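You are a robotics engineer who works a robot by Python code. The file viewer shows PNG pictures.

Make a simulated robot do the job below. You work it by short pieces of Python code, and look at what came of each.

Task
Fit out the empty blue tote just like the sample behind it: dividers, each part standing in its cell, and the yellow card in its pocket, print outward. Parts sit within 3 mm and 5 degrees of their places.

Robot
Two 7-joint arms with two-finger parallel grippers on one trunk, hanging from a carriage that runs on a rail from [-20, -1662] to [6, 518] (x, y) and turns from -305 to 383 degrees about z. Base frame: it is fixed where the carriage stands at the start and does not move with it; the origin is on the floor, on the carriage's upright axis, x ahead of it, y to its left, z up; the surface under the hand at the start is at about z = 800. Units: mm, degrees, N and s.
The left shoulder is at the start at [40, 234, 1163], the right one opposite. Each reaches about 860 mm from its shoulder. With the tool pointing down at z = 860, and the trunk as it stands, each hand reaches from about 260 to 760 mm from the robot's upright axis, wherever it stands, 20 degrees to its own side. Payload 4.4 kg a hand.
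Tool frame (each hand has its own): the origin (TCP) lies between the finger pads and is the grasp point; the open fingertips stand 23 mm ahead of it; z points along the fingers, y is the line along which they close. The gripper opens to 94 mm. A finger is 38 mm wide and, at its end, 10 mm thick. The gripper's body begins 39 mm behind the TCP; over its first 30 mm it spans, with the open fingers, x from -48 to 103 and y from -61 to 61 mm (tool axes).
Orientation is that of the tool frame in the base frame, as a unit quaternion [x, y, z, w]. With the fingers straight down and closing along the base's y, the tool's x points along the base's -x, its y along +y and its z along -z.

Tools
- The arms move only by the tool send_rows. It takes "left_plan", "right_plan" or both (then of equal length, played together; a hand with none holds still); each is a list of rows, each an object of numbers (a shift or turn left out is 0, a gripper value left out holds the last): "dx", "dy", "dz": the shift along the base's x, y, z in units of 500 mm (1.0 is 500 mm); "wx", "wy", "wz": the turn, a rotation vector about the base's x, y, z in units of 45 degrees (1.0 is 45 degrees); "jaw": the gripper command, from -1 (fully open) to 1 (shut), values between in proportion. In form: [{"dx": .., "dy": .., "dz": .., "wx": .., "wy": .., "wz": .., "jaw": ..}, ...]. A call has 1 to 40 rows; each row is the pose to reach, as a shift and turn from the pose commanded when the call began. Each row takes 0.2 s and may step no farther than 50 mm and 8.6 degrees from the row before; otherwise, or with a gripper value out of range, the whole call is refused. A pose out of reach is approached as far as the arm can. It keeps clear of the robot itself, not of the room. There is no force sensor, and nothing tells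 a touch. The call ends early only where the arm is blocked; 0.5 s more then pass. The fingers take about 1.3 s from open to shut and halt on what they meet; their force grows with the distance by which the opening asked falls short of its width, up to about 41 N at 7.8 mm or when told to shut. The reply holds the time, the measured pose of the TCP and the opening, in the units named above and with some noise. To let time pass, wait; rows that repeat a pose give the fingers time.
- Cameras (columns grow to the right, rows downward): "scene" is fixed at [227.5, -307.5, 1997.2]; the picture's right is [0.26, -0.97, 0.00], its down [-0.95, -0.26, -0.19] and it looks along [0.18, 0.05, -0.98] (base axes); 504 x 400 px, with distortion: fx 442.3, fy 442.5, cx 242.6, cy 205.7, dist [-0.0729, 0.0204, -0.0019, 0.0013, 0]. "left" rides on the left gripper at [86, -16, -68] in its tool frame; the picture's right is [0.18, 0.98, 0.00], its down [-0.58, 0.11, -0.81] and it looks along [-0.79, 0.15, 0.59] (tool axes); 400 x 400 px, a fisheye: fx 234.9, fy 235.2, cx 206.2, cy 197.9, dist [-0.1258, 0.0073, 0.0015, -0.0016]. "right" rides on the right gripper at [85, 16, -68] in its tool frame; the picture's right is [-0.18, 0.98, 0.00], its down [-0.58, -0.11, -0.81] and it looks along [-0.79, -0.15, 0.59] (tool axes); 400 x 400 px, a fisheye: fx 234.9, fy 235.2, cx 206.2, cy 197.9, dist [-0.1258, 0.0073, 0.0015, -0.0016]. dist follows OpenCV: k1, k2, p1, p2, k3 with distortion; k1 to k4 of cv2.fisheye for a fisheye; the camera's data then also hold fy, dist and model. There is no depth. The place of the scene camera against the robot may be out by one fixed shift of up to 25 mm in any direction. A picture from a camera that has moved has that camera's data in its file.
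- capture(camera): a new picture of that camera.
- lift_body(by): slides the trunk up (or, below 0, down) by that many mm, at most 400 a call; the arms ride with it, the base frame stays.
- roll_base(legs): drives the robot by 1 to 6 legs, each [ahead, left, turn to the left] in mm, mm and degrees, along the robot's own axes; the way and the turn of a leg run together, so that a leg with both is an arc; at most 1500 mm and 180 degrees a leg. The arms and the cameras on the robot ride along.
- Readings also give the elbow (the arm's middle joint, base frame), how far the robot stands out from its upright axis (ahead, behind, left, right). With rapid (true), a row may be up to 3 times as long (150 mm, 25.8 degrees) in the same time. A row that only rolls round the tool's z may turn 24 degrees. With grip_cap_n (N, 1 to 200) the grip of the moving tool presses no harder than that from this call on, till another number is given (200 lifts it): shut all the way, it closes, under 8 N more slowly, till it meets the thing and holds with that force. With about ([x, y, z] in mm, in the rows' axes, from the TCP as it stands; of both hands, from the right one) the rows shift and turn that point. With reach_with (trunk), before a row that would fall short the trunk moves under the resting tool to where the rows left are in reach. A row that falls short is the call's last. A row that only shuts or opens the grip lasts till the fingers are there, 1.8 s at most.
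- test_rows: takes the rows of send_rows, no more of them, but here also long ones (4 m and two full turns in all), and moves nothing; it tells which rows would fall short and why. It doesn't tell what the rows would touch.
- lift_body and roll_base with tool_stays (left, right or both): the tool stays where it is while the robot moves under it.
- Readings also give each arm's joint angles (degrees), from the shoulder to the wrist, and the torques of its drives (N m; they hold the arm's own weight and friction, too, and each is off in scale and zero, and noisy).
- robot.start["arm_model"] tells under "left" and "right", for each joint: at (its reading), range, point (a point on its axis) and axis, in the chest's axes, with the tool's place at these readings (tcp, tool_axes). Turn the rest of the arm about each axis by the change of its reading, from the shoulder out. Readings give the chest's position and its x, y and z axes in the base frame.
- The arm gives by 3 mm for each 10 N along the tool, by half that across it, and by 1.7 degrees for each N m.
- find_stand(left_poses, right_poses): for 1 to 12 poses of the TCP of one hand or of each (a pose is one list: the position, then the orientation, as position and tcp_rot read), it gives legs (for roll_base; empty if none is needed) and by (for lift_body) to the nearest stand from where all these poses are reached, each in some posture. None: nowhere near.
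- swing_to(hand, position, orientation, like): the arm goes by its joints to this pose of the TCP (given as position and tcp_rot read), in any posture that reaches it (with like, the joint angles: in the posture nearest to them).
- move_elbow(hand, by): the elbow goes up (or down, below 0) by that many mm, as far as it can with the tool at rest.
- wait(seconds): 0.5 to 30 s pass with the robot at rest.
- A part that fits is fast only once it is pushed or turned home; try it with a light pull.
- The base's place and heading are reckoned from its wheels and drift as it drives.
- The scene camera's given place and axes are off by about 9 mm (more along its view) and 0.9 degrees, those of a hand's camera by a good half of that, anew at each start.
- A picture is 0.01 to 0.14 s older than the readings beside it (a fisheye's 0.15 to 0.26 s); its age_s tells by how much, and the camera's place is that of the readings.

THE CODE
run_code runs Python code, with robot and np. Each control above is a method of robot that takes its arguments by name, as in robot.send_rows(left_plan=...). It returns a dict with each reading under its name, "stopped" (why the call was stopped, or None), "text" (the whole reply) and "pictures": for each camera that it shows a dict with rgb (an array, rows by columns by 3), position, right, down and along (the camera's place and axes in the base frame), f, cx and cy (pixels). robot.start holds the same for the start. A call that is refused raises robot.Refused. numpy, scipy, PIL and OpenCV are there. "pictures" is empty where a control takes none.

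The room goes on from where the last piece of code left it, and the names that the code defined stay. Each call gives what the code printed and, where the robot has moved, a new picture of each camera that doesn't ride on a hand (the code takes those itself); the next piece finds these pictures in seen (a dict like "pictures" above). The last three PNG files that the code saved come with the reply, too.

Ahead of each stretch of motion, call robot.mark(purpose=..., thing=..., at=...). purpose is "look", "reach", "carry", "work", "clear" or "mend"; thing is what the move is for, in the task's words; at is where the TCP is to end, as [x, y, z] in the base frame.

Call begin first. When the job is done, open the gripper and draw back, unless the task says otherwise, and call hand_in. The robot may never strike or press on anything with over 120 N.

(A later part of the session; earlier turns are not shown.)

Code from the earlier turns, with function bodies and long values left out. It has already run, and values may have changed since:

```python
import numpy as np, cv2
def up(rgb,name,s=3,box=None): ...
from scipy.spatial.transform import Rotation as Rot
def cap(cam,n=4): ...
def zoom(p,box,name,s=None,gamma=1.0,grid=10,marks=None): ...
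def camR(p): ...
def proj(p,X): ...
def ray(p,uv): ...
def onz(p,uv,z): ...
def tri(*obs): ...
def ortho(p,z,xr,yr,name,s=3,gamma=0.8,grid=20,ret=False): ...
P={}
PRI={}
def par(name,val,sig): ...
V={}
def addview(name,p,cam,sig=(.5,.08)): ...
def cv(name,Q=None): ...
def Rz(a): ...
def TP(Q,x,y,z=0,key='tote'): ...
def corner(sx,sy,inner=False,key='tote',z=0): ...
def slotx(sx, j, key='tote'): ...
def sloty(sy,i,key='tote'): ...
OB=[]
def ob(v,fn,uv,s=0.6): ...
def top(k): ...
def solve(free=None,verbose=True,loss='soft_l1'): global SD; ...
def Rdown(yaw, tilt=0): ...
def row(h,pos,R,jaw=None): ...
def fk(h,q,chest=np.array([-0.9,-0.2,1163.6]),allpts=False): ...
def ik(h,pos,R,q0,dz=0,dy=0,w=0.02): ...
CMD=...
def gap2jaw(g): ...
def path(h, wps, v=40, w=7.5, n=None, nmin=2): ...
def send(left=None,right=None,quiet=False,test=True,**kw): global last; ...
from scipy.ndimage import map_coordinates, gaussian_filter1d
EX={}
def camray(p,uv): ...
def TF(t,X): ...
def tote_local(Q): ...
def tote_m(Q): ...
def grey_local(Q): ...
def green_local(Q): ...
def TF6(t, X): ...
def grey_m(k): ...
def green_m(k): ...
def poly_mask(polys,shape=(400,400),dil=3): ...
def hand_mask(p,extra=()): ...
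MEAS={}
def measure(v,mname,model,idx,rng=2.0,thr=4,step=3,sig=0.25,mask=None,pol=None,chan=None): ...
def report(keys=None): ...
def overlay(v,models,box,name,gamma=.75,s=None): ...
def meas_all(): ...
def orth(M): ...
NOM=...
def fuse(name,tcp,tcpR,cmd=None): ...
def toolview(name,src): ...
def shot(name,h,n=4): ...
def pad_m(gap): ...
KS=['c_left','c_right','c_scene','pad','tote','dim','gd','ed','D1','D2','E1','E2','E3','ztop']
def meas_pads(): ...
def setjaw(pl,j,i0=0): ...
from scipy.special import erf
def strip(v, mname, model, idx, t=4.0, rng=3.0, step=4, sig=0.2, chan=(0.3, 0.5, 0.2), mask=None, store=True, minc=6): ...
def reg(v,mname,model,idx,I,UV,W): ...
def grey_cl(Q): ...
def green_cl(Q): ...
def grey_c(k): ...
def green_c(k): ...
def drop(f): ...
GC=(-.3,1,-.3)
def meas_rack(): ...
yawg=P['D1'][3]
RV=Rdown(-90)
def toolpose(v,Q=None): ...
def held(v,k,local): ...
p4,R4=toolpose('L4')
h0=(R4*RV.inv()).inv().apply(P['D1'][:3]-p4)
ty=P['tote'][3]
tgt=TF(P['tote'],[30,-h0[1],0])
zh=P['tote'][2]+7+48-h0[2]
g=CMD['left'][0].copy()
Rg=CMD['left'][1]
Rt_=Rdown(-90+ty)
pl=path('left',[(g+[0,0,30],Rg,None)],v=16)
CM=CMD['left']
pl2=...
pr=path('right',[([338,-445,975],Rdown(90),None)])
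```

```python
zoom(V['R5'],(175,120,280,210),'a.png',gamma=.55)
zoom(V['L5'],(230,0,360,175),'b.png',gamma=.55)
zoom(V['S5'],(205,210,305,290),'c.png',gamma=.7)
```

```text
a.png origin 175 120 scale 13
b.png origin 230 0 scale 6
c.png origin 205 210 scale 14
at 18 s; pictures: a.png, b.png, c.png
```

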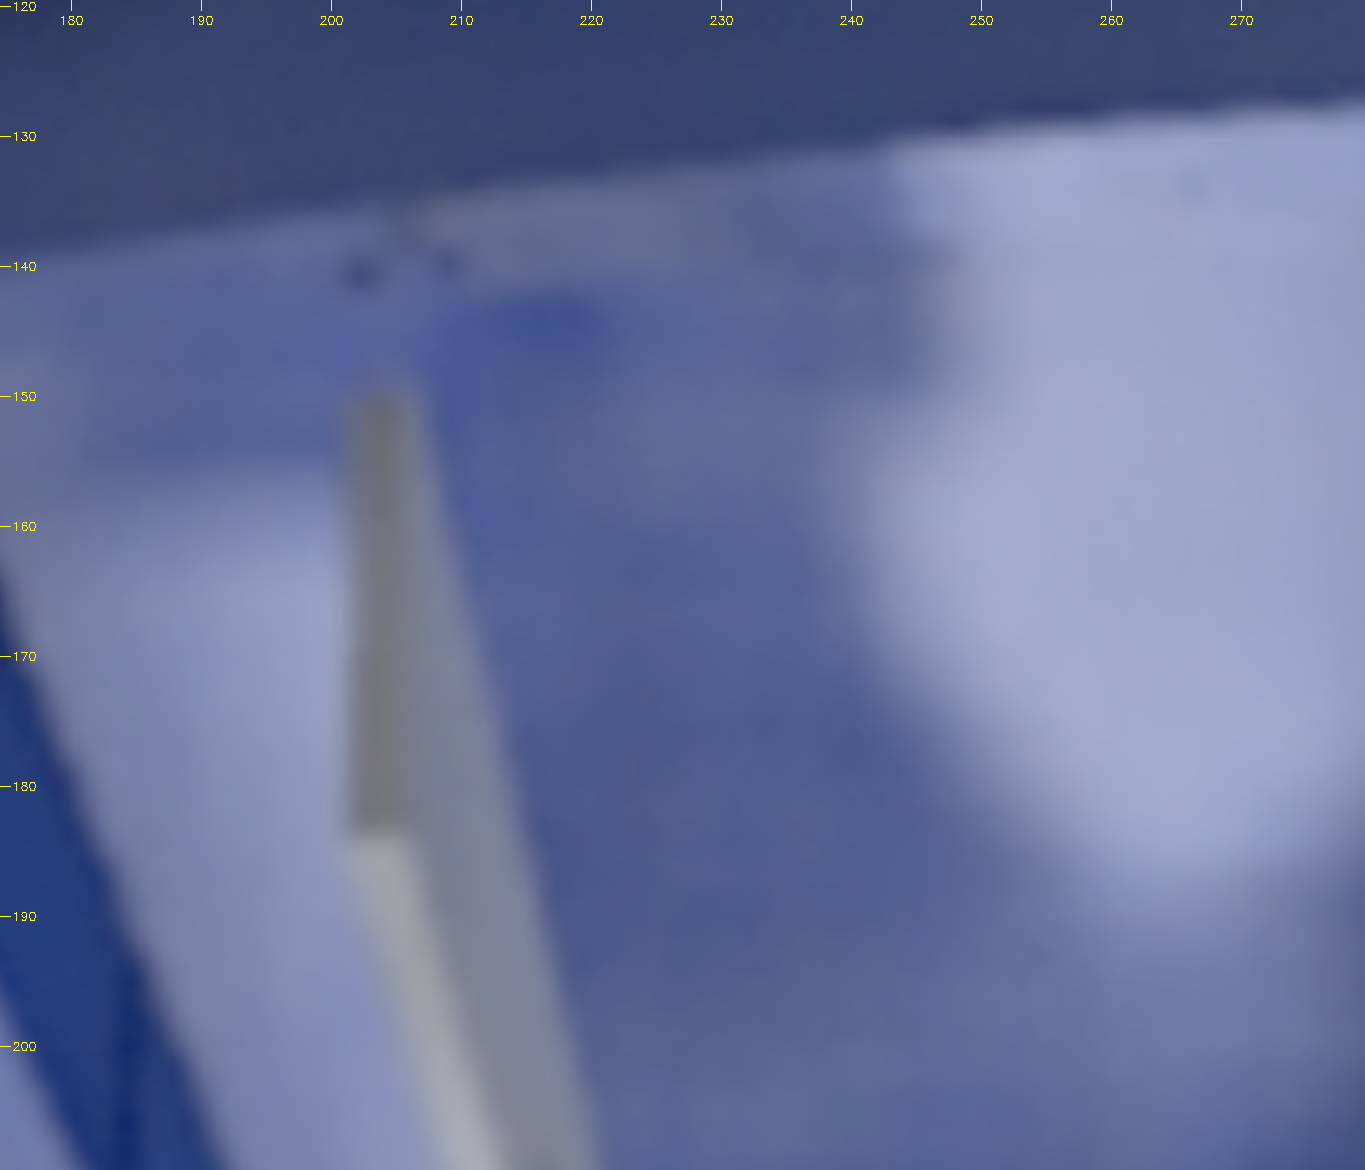

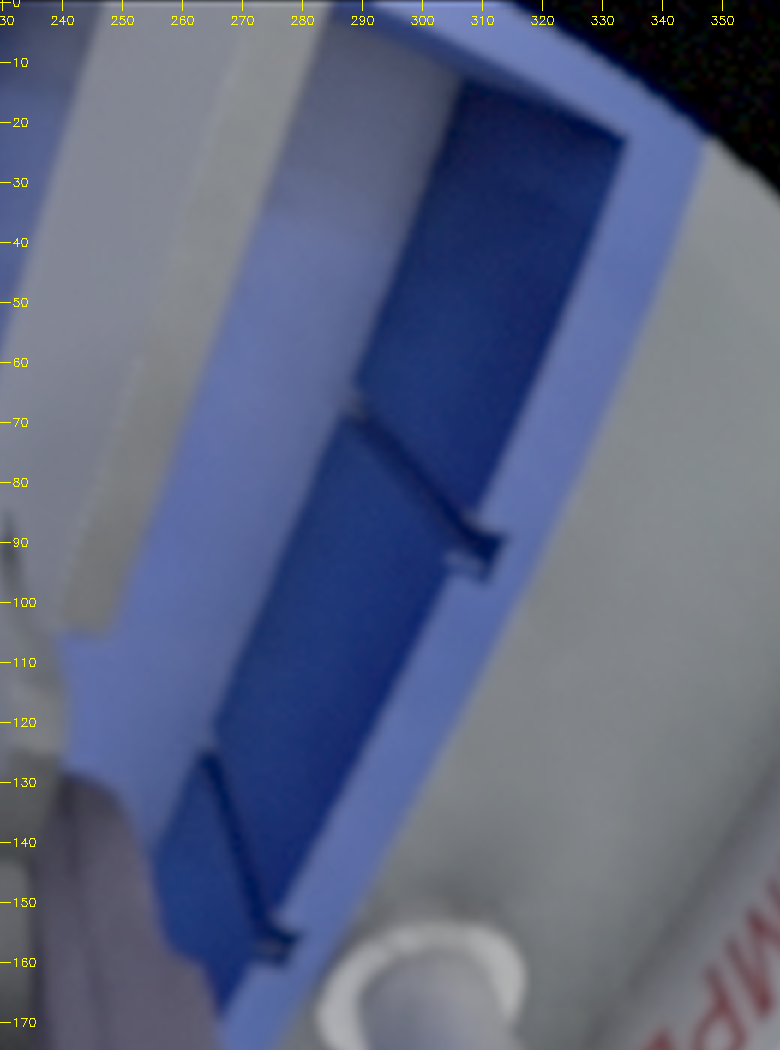

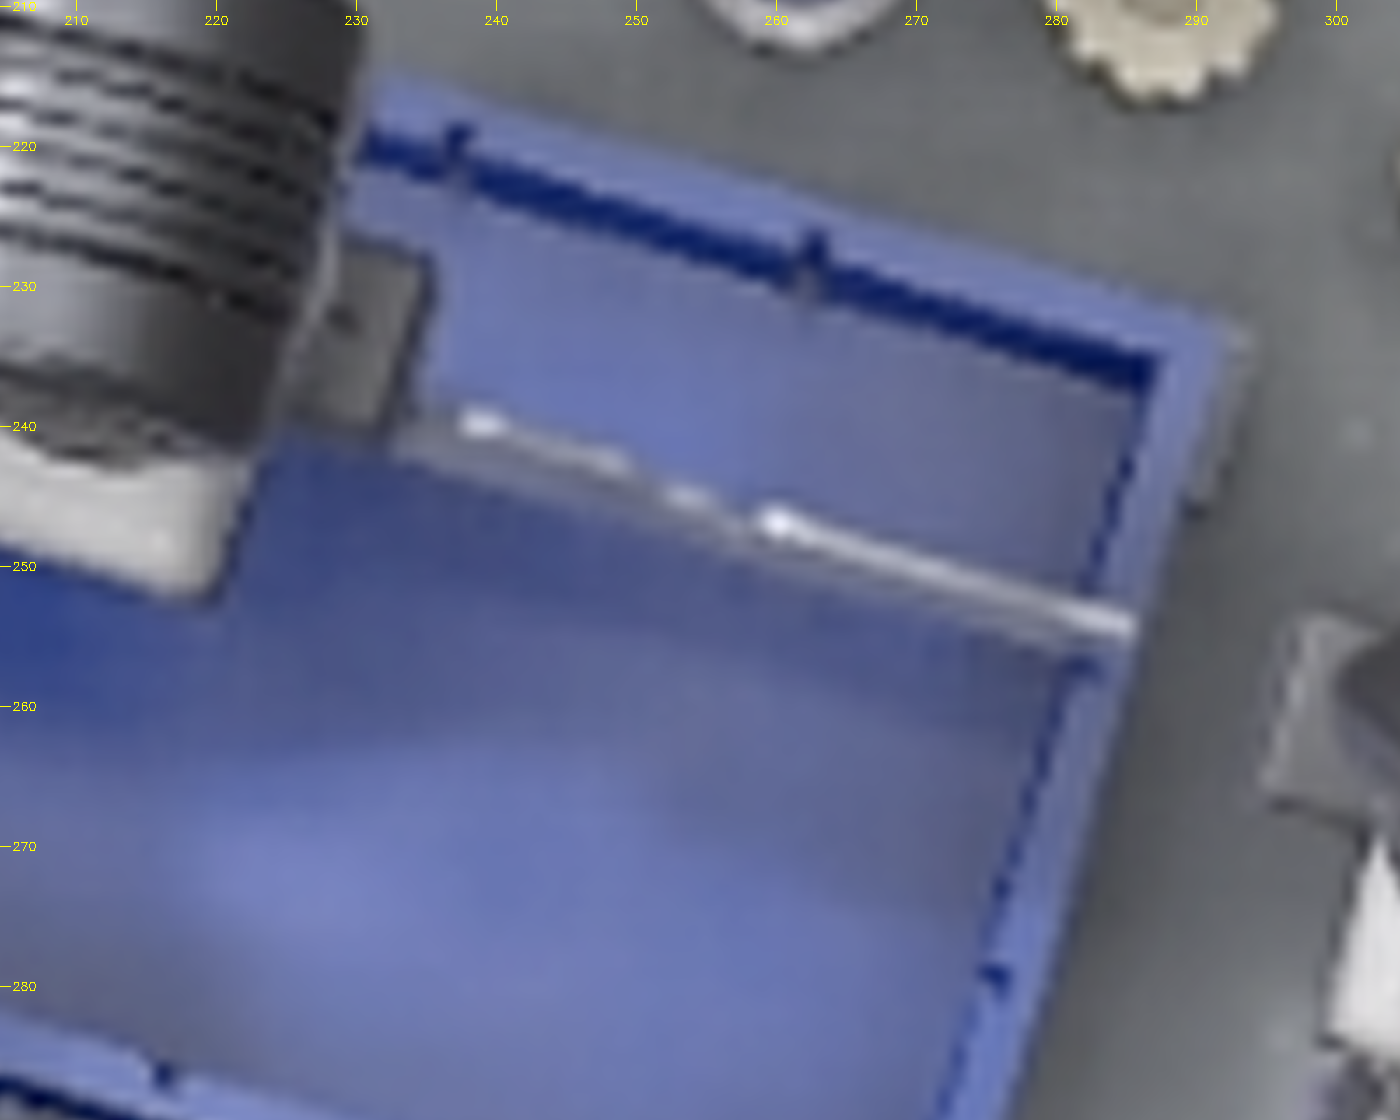

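```python
par('mouth',[7.5],2)
def mouthx(sx,j,s): return lambda Q:TP(Q,sx*(Q['dim'][2]+Q['dim'][6]),j*Q['dim'][5]+s*Q['mouth'][0]/2,0)
for fn,uv in [(mouthx(1,1,1),(314.5,89.3)),(mouthx(1,1,-1),(310.5,96.7)),(mouthx(1,0,1),(280,155.5)),(mouthx(1,0,-1),(276.5,161)),(corner(1,1,1),(334,23))]: ob('L5',fn,uv,.6)
ob('R5',sloty(-1,1),(205.7,140.2),.7)
H5=held('L5','H1',grey_local);H5c=held('L5','H1',grey_cl)
PRI['H1'][1][:]=[1,1,1,.3,.3,.5]
ob('R5',lambda Q:H5(Q)[9].mean(0),(203.6,183.6),.5)
V['S5']['mask']=poly_mask([[(60,160),(238,195),(238,240),(222,258),(60,230)],[(295,235),(350,235),(350,300),(295,300)]],(400,504),1)
def m5():
    measure('L5','tote',tote_m,[0,1,5,6,7,8,9,10,11,14,18,19],rng=3)
    measure('R5','tote',tote_m,[0,1,3,4,5,6,7,8,9,10,20],rng=2.5)
    measure('L5','H',H5,[0,2,10,22],rng=3,thr=2)
    measure('R5','H',H5,[1,23,25,9],rng=2.5,thr=2)
    strip('R5','Hc',H5c,[1],chan=(1,0,0),rng=2)
    strip('S5','Hc',H5c,[1],chan=(1,0,0),rng=1.5);measure('S5','H',H5,[9],rng=1.2)
m5();solve(verbose=False);m5();solve(verbose=KS+['H1','v_L5','v_R5','mouth']);report(['L5','R5','S5'])
def rel(model,idx_pts):
    t=P['tote'];return (idx_pts-t[:3])@Rz(t[3])
def ends(v,k,Lh,H):
    X=held(v,k,lambda Q:np.array([[0,Lh,-H],[0,-Lh,-H],[0,Lh,0],[0,-Lh,0]]))(P);t=P['tote'];return (X-t[:3])@Rz(t[3])
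print(ends('L5','H1',P['gd'][0],P['gd'][2]));print(toolpose('L5')[0]-V['L5']['cmd'][0],toolpose('R5')[0]-V['R5']['cmd'][0])
overlay('L5',[H5,tote_m],(40,0,360,235),'a.png',gamma=.6)
overlay('R5',[H5,tote_m],(135,100,320,255),'b.png',gamma=.6)
```

```text
rms 0.7459549728315606 2643
c_scene [19.26 -3.08  0.86 -0.8   1.14  0.88] +- [4.23 4.03 1.59 0.2  0.2  0.06]
c_left [-6.99  1.29  0.68  0.69 -0.03  0.1 ] +- [0.17 0.35 0.24 0.08 0.07 0.05]
c_right [-5.91 -2.28  3.22  0.13 -0.04 -0.25] +- [0.21 0.35 0.24 0.09 0.09 0.05]
tote [ 327.97 -236.01  853.32   -0.64] +- [0.3  0.43 0.72 0.05]
dim [ 98.99 148.38  88.48 137.78  59.9   70.3    4.82  49.96] +- [0.18 0.23 0.16 0.24 0.72 0.27 0.26 0.22]
ztop [870.36 871.57 869.52 865.54] +- [1.07 1.17 1.61 1.51]
gd [143.39   3.92  49.9    5.7   33.22  17.92  34.33] +- [0.43 0.08 1.42 0.22 0.73 0.48 0.25]
ed [90.64  4.11 47.41 28.44 17.82] +- [0.39 0.2  0.78 1.03 0.23]
D1 [421.66 123.2  849.39  -0.63   0.03  -0.01] +- [0.31 0.44 0.82 0.06 0.4  0.05]
D2 [386.63 123.75 849.43  -0.6    0.02  -0.  ] +- [0.29 0.42 0.76 0.06 0.24 0.05]
E1 [351.77 122.09 849.96  -0.53  -0.12  -0.01] +- [0.32 0.55 0.66 0.12 0.27 0.05]
E2 [317.17 122.75 850.63  -0.83   0.21   0.03] +- [0.39 0.55 0.7  0.17 0.4  0.05]
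E3 [281.86 123.52 849.94  -1.01   0.54  -0.  ] +- [0.46 0.62 0.72 0.21 0.44 0.05]
pad [ 18.17  22.95 -27.25] +- [0.05 0.37 0.43]
v_L5 [ 0.02  2.26  3.66  0.01  0.03 -0.04] +- [0.31 0.48 0.51 0.07 0.07 0.06]
v_R5 [ 0.12 -1.23 -0.14  0.04  0.01  0.02] +- [0.37 0.66 0.39 0.08 0.08 0.07]
H1 [  0.61 -34.7  -10.18   0.05   0.07  -0.15] +- [0.19 0.49 0.59 0.11 0.24 0.29]
mouth [7.31] +- [0.6]
('L5', 'tote') 0:-0.25(51) 1:0.33(45) 5:-0.10(4) 6:-0.14(20) 7:0.06(19) 9:-0.01(13) 10:-0.07(18) 11:-0.07(9) 14:-0.01(11) 18:0.07(50) 19:-0.04(58)
('R5', 'tote') 0:0.06(30) 1:-0.09(16) 3:-0.20(53) 4:-0.05(10) 5:0.04(8) 6:0.05(6) 7:-0.09(1) 9:-0.01(8) 10:-0.04(6) 20:0.22(19)
('L5', 'H') 0:-0.03(34) 2:0.28(22) 10:-0.09(1) 22:-0.05(37)
('R5', 'H') 1:-0.04(12) 9:0.02(1) 23:-0.12(18) 25:0.10(10)
('R5', 'Hc') 1:0.04(9)
('S5', 'Hc') 1:0.02(6)
('S5', 'H') 9:0.94(1)
[[  30.96  144.79    7.58]
 [  31.88 -141.98    8.67]
 [  31.14  144.98   57.48]
 [  32.06 -141.79   58.57]]
[0.57 2.05 3.94] [-0.01 -0.6   0.24]
a.png origin 40 0 scale 4
b.png origin 135 100 scale 7
at 18 s; pictures: a.png, b.png
```

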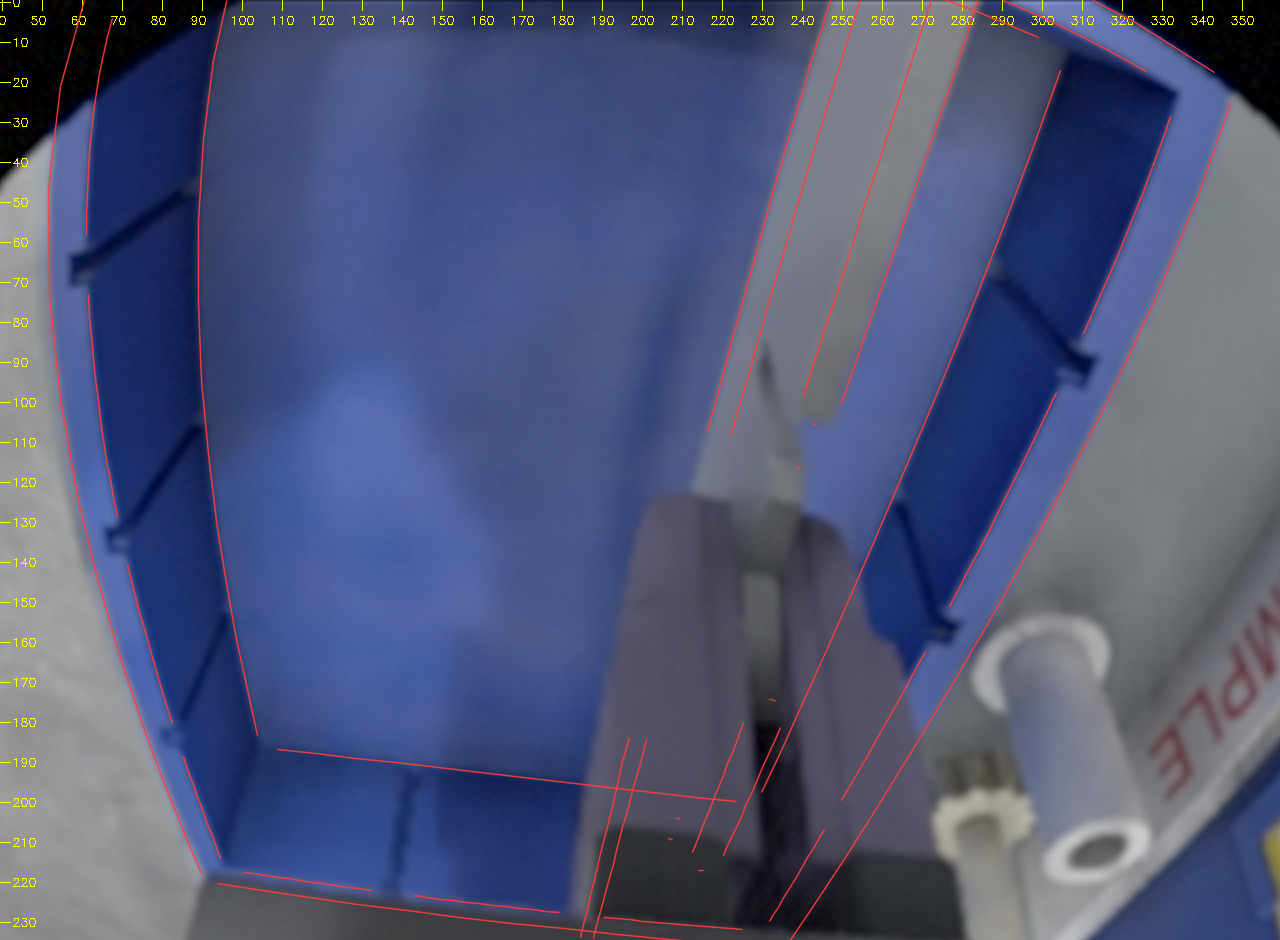

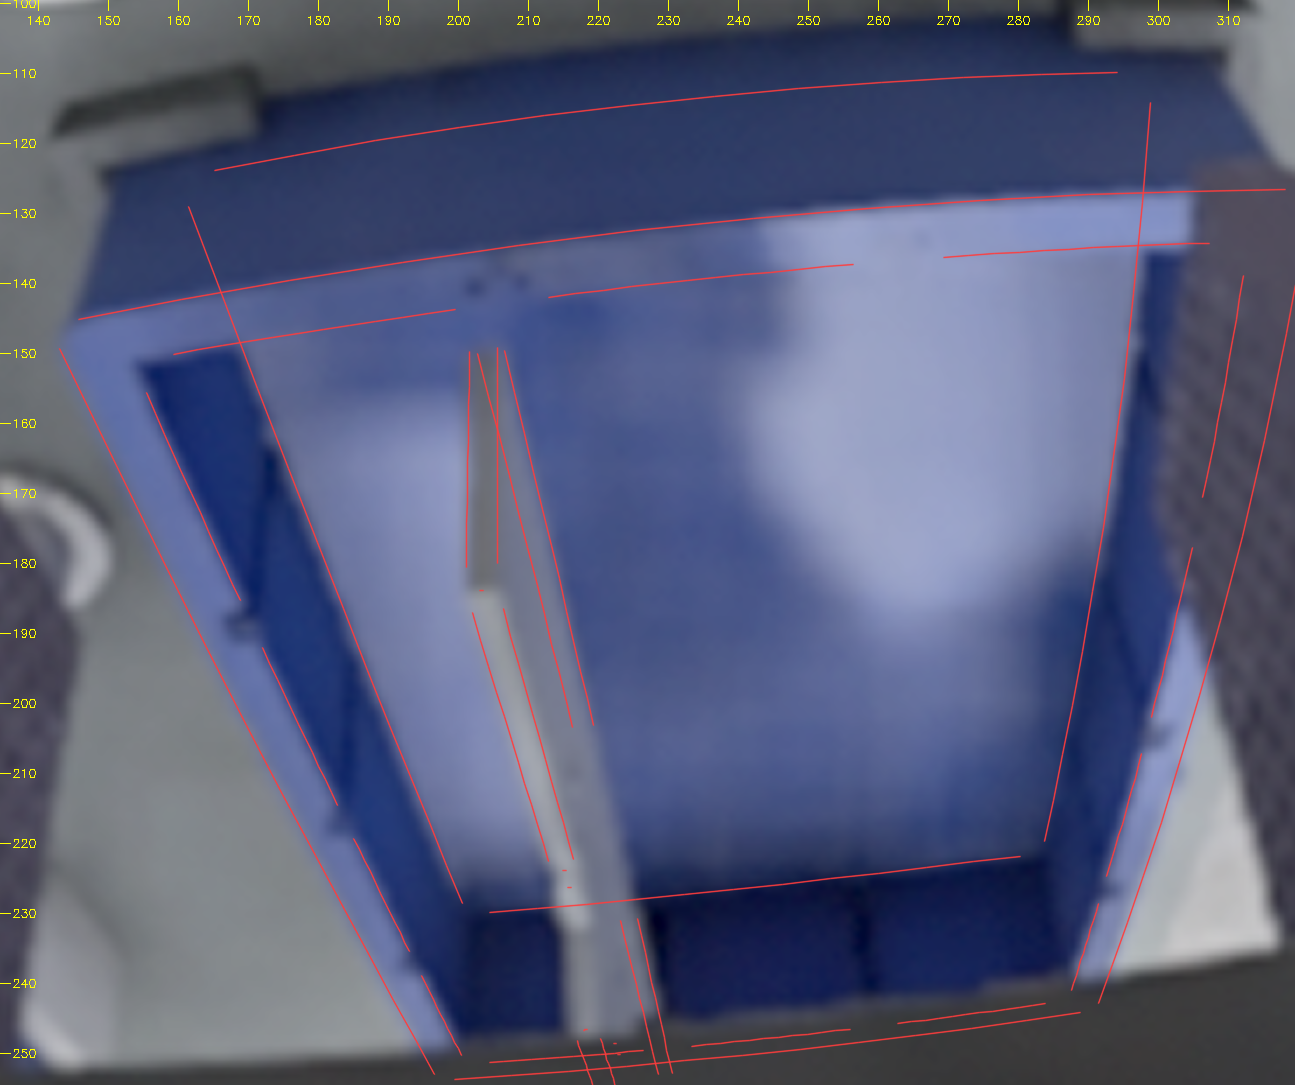

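```python
q=cap('left',4);print(q['age_s'],q['position'],V['L5']['raw'][0],V['L5']['age_s'])
print(np.abs(q['rgb'].astype(float)-V['L5']['rgb']).mean())
r=robot.wait(seconds=0.5);last=r;print(r['left_position'],r['left_tcp_rot'],r['right_position'],r['clock'],r['chest position'])
q2=cap('left',4);print(q2['age_s'],q2['position'])
print(np.abs(q2['rgb'].astype(float)-V['L5']['rgb']).mean())
d=np.hstack([np.clip(128+3*(x['rgb'].astype(float)-V['L5']['rgb']),0,255).astype(np.uint8) for x in (q,q2)]);up(d,'a.png',1.7)
```

```text
0.219 [ 344.1 -116.3  986.2] [ 344.1 -116.3  986.2] 0.219
2.414620833333333
[359.9, -202.1, 918.1] [0.71, 0.704, -0.001, 0.0] [336.7, -443.9, 975.5] 18.2 [-1.5, -128.5, 1383.2]
0.23 [ 344.2 -115.8  986.4]
3.9030708333333335
at 18 s; pictures: scene, a.png
```

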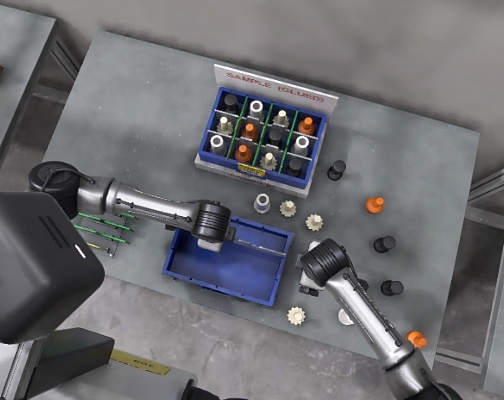

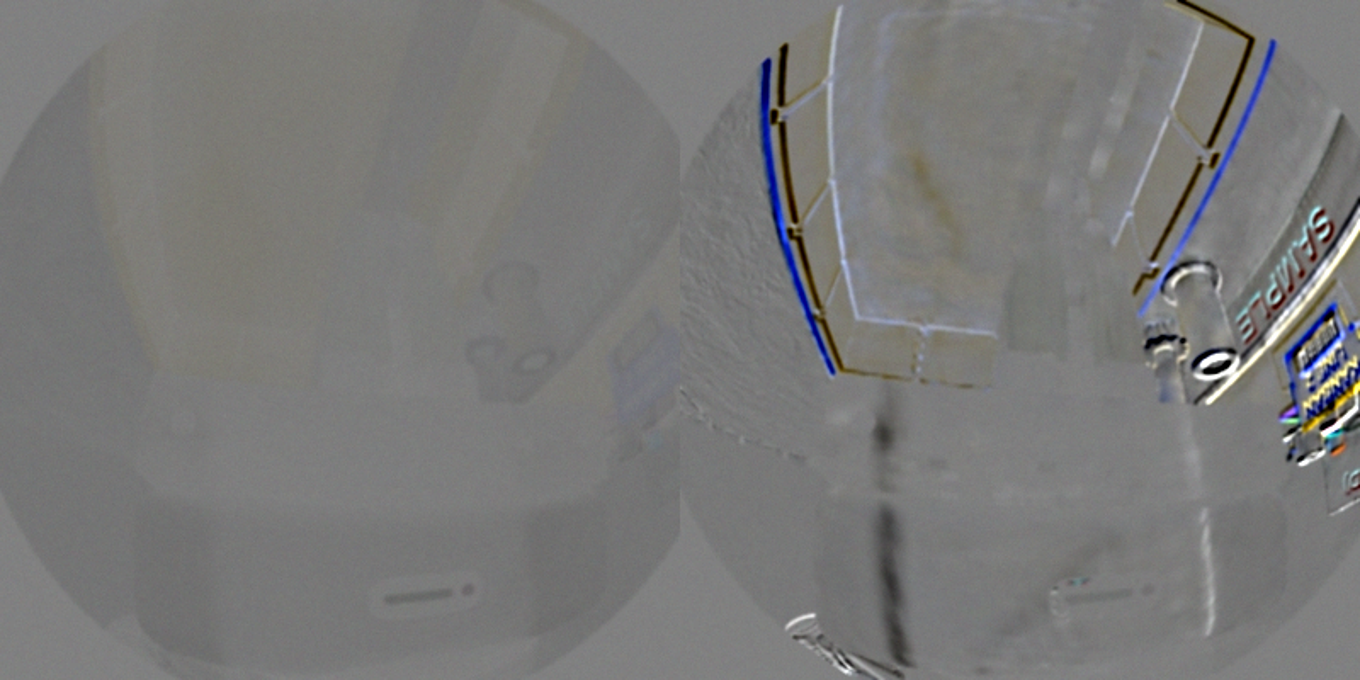

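```python
for v in ('L2','L3'): PRI['v_'+v][1][:]=[3,3,3,.3,.3,.8 if v=='L2' else .3]
PRI['v_L5'][1][:]=[4,4,4,.3,.3,.3]
shot('L6','left');shot('R6','right');addview('S6',cap('scene',6),'scene');V['S6']['mask']=V['S5']['mask']
drop(lambda k:k[0] in ('S5','R5'));OB[:]=[o for o in OB if o[0]!='R5']
H6=held('L6','H1',grey_local);H6c=held('L6','H1',grey_cl)
ob('R6',sloty(-1,1),(205.7,140.2),.7)
def m6():
    measure('L6','tote',tote_m,[0,1,5,6,7,8,9,10,11,14,18,19],rng=2.5)
    measure('R6','tote',tote_m,[0,1,3,4,5,6,7,8,9,10,20],rng=2.5)
    measure('L6','H',H6,[0,2,10,22],rng=3,thr=2)
    measure('R6','H',H6,[1,23,25,9],rng=2.5,thr=2)
    strip('R6','Hc',H6c,[1],chan=(1,0,0),rng=2)
    strip('S6','Hc',H6c,[1],chan=(1,0,0),rng=1.5);measure('S6','H',H6,[9],rng=1.2)
m6();solve(verbose=False);m6();meas_rack();solve(verbose=KS+['H1','v_L2','v_L3','v_L4','v_L5','v_L6','v_R6','mouth']);report(['L6','R6','S6'])
print(ends('L6','H1',P['gd'][0],P['gd'][2]));print(toolpose('L6')[0]-V['L6']['cmd'][0],toolpose('R6')[0]-V['R6']['cmd'][0])
overlay('L6',[H6,tote_m],(40,0,360,235),'a.png',gamma=.6)
overlay('R6',[H6,tote_m],(175,120,260,200),'b.png',gamma=.6)
zoom(V['R6'],(175,120,260,200),'c.png',gamma=.6)
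```

```text
rms 0.7271324928964058 3036
c_scene [17.77  0.39  1.29 -0.98  1.08  0.91] +- [4.16 4.12 1.6  0.21 0.2  0.06]
c_left [-7.03  1.17  0.73  0.73 -0.05  0.06] +- [0.18 0.35 0.24 0.08 0.08 0.05]
c_right [-6.07 -2.4   3.2   0.19 -0.11 -0.27] +- [0.21 0.35 0.24 0.09 0.09 0.05]
tote [ 328.09 -235.65  854.51   -0.63] +- [0.31 0.4  0.6  0.06]
dim [ 98.85 148.19  88.41 137.57  59.85  70.3    4.85  49.84] +- [0.17 0.23 0.15 0.23 0.72 0.28 0.26 0.18]
ztop [871.31 872.48 870.17 866.4 ] +- [1.02 1.14 1.59 1.48]
v_L2 [-0.52  0.69  0.35 -0.04  0.19  0.16] +- [0.79 0.83 0.78 0.18 0.19 0.07]
gd [143.26   4.08  48.19   5.72  33.08  17.96  34.37] +- [0.44 0.07 1.34 0.22 0.73 0.49 0.26]
ed [90.74  4.13 47.28 28.35 17.84] +- [0.42 0.2  0.87 1.11 0.26]
D1 [421.7  123.14 849.69  -0.57   0.07  -0.02] +- [0.38 0.49 0.9  0.07 0.41 0.05]
D2 [386.69 123.64 849.69  -0.57   0.03  -0.01] +- [0.36 0.48 0.85 0.07 0.26 0.05]
E1 [351.79 121.77 850.1   -0.51  -0.07  -0.01] +- [0.39 0.61 0.71 0.13 0.3  0.05]
E2 [317.23 122.45 850.89  -0.78   0.22   0.02] +- [0.45 0.61 0.75 0.17 0.44 0.05]
E3 [281.99 123.35 850.31  -0.86   0.44  -0.  ] +- [0.52 0.69 0.81 0.23 0.5  0.05]
pad [ 18.16  22.96 -27.19] +- [0.05 0.37 0.43]
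v_L3 [ 0.67 -0.43  0.3  -0.12  0.12  0.14] +- [0.56 0.59 0.57 0.17 0.2  0.09]
v_L4 [ 0.09 -0.17 -0.22  0.01 -0.03  0.06] +- [0.37 0.43 0.44 0.09 0.09 0.08]
v_L5 [ 0.84  2.59  4.76 -0.    0.27 -0.01] +- [0.62 0.47 0.37 0.11 0.16 0.08]
H1 [  0.47 -34.36  -9.88   0.12   0.09  -0.02] +- [0.18 0.47 0.57 0.1  0.25 0.28]
mouth [7.29] +- [0.58]
v_L6 [ 0.04  0.83  0.13  0.01 -0.06 -0.01] +- [0.32 0.43 0.34 0.07 0.08 0.06]
v_R6 [ 0.17 -1.06  0.04  0.08  0.01  0.02] +- [0.37 0.6  0.36 0.08 0.08 0.07]
('L6', 'tote') 0:-0.19(50) 1:0.18(43) 5:0.07(4) 6:-0.06(20) 7:0.10(19) 9:0.07(13) 10:-0.05(19) 11:-0.03(7) 14:0.05(11) 18:0.03(47) 19:0.10(59)
('R6', 'tote') 0:0.09(31) 1:0.02(15) 3:-0.18(52) 4:-0.06(10) 5:0.05(8) 6:-0.07(6) 7:0.00(1) 9:0.03(8) 10:0.05(6) 20:0.01(19)
('L6', 'H') 0:0.01(34) 2:-0.66(20) 10:-0.09(1) 22:-0.01(36)
('R6', 'H') 1:-0.01(12) 9:0.25(1) 23:-0.05(18) 25:0.10(9)
('R6', 'Hc') 1:-0.03(9)
('S6', 'Hc') 1:-0.05(6)
('S6', 'H') 9:0.46(1)
[[  30.92  143.68    5.32]
 [  32.26 -142.84    5.96]
 [  31.    143.79   53.5 ]
 [  32.35 -142.74   54.14]]
[0.86 1.01 0.61] [ 0.2  -0.25  0.54]
a.png origin 40 0 scale 4
b.png origin 175 120 scale 15
c.png origin 175 120 scale 15
at 18 s; pictures: a.png, b.png, c.png
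```

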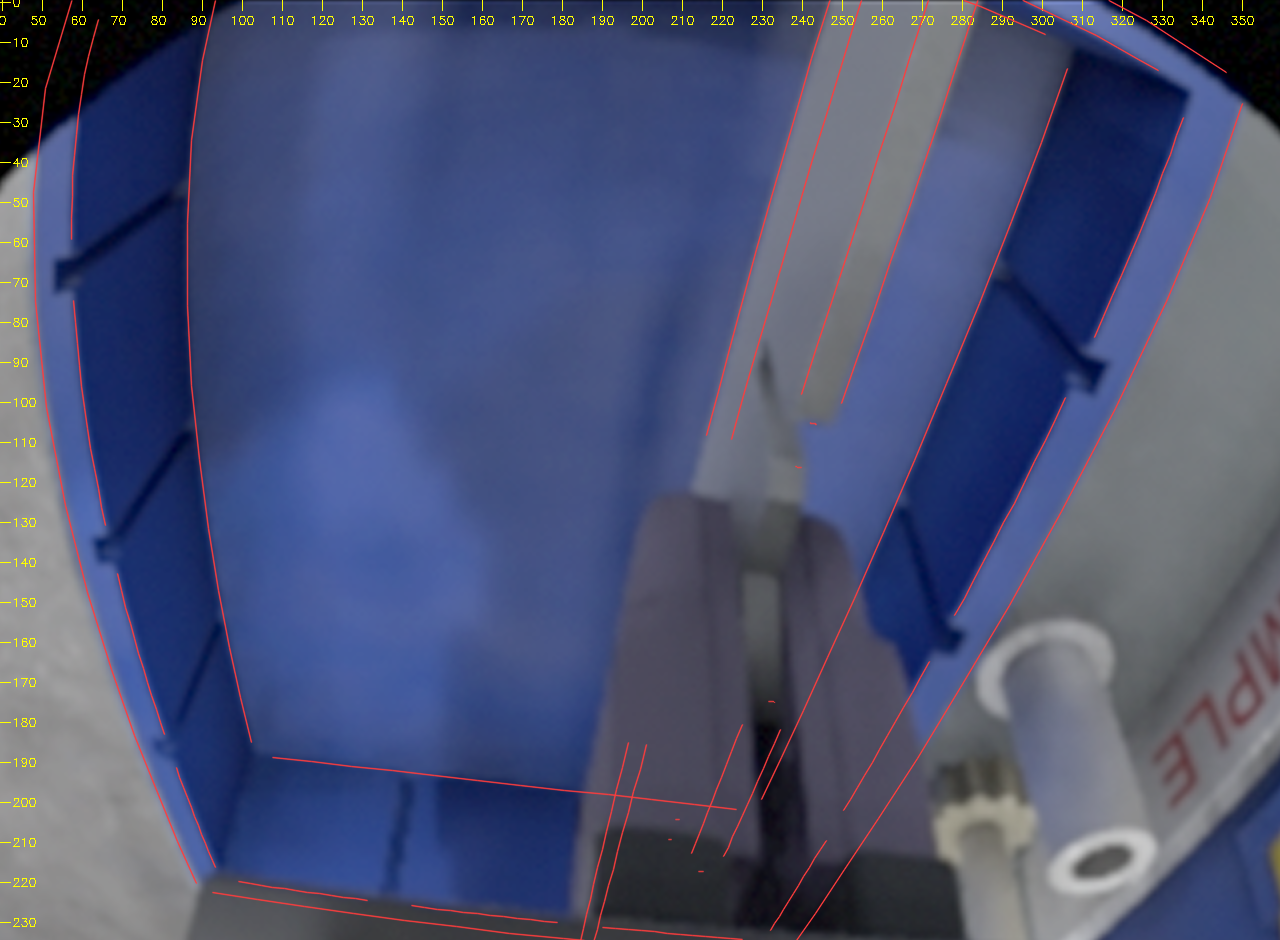

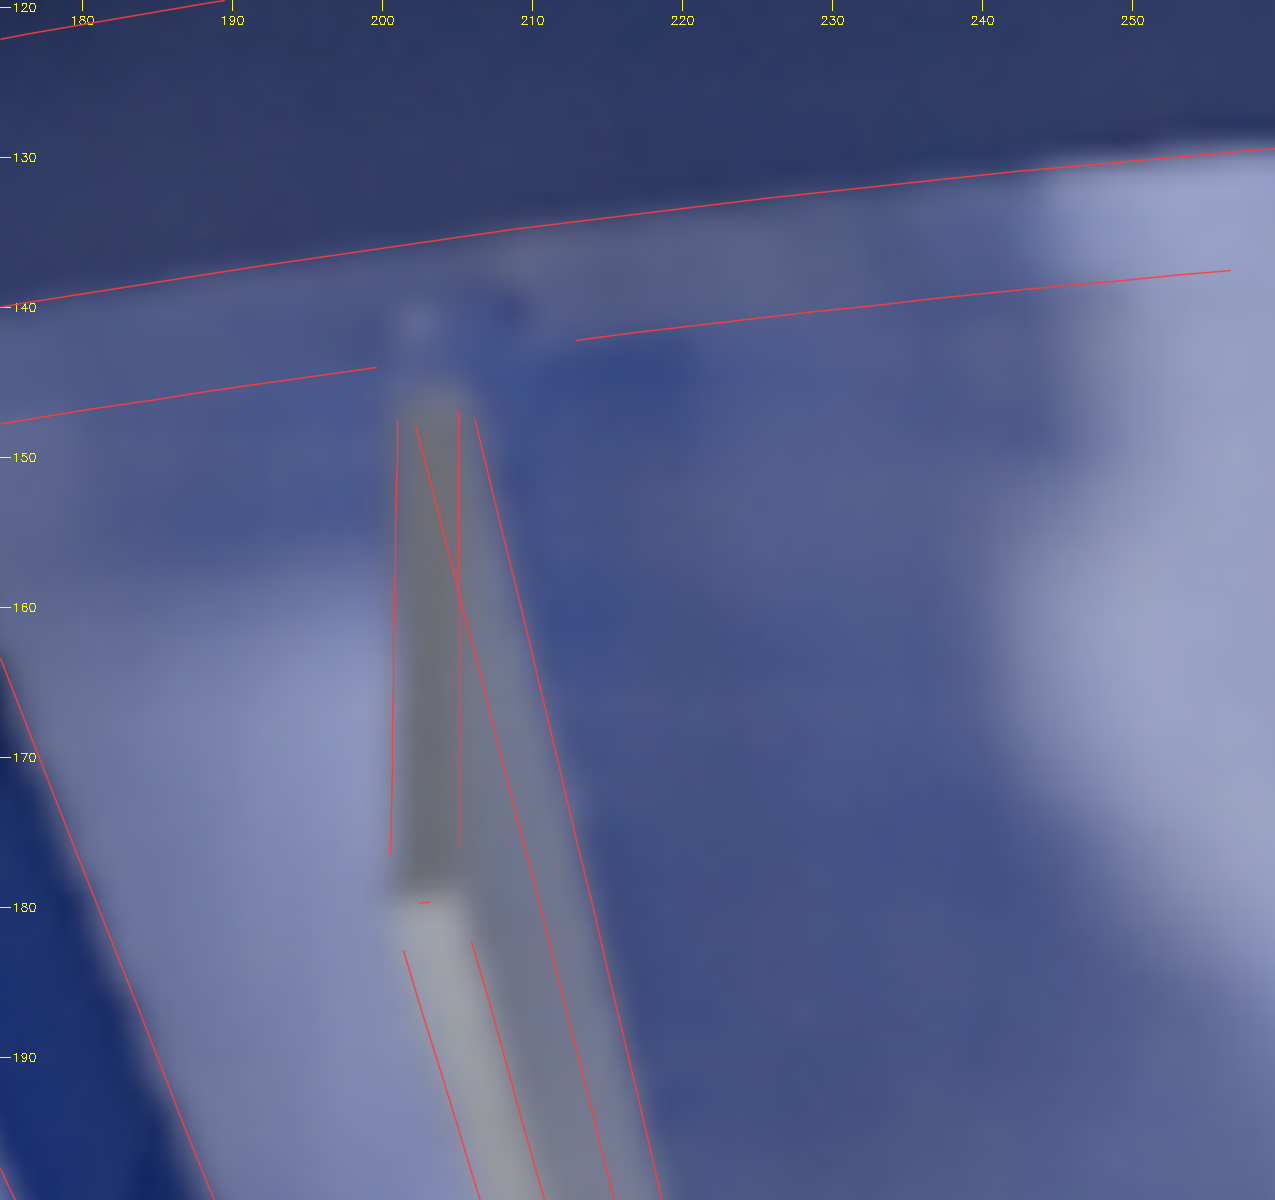

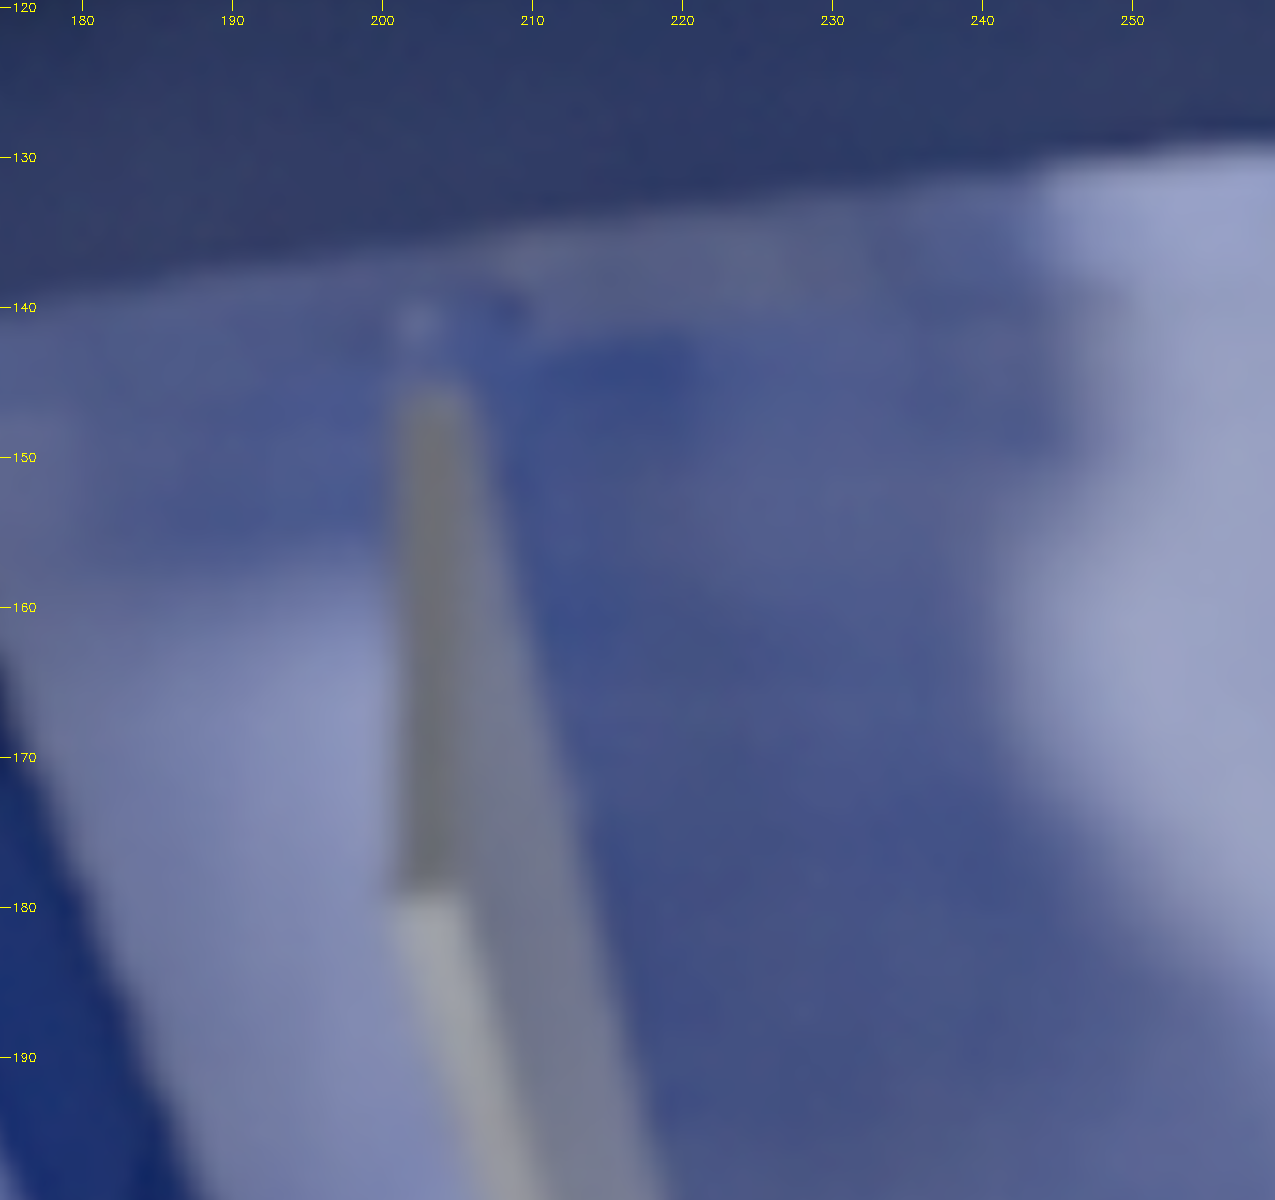

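```python
def hold(pl,n=1): return pl+[pl[-1]]*n
c=CMD['left'][0]+[-1.25,-0.4,0];Rc=Rot.from_euler('z',-.27,degrees=True)*CMD['left'][1]
pl=[(c+[0,0,-1],Rc,1.),(c+[0,0,-3],Rc,1.),(c+[0,0,-7],Rc,1.),(c+[0,0,-11],Rc,1.),(c+[0,0,-14],Rc,1.)]
send(left=hold(pl))
shot('L7','left');shot('R7','right')
H7=held('L7','H1',grey_local)
overlay('L7',[H7,tote_m],(40,0,360,235),'a.png',gamma=.6)
overlay('R7',[H7,tote_m],(175,120,260,200),'b.png',gamma=.6)
```

```text
left cmd [ 357.49 -202.5   903.54] err [-0.49  1.1   1.96] [-1.3   0.01 -0.1 ] gap 3.3 q [48.3, 6.7, -93.8, 89.3, 48.5, -80.9, -4.0] tq [15.51, -4.38, 5.57, 4.37, -0.2, -0.39, 0.08] t 19.5
a.png origin 40 0 scale 4
b.png origin 175 120 scale 15
at 20 s; pictures: scene, a.png, b.png
```

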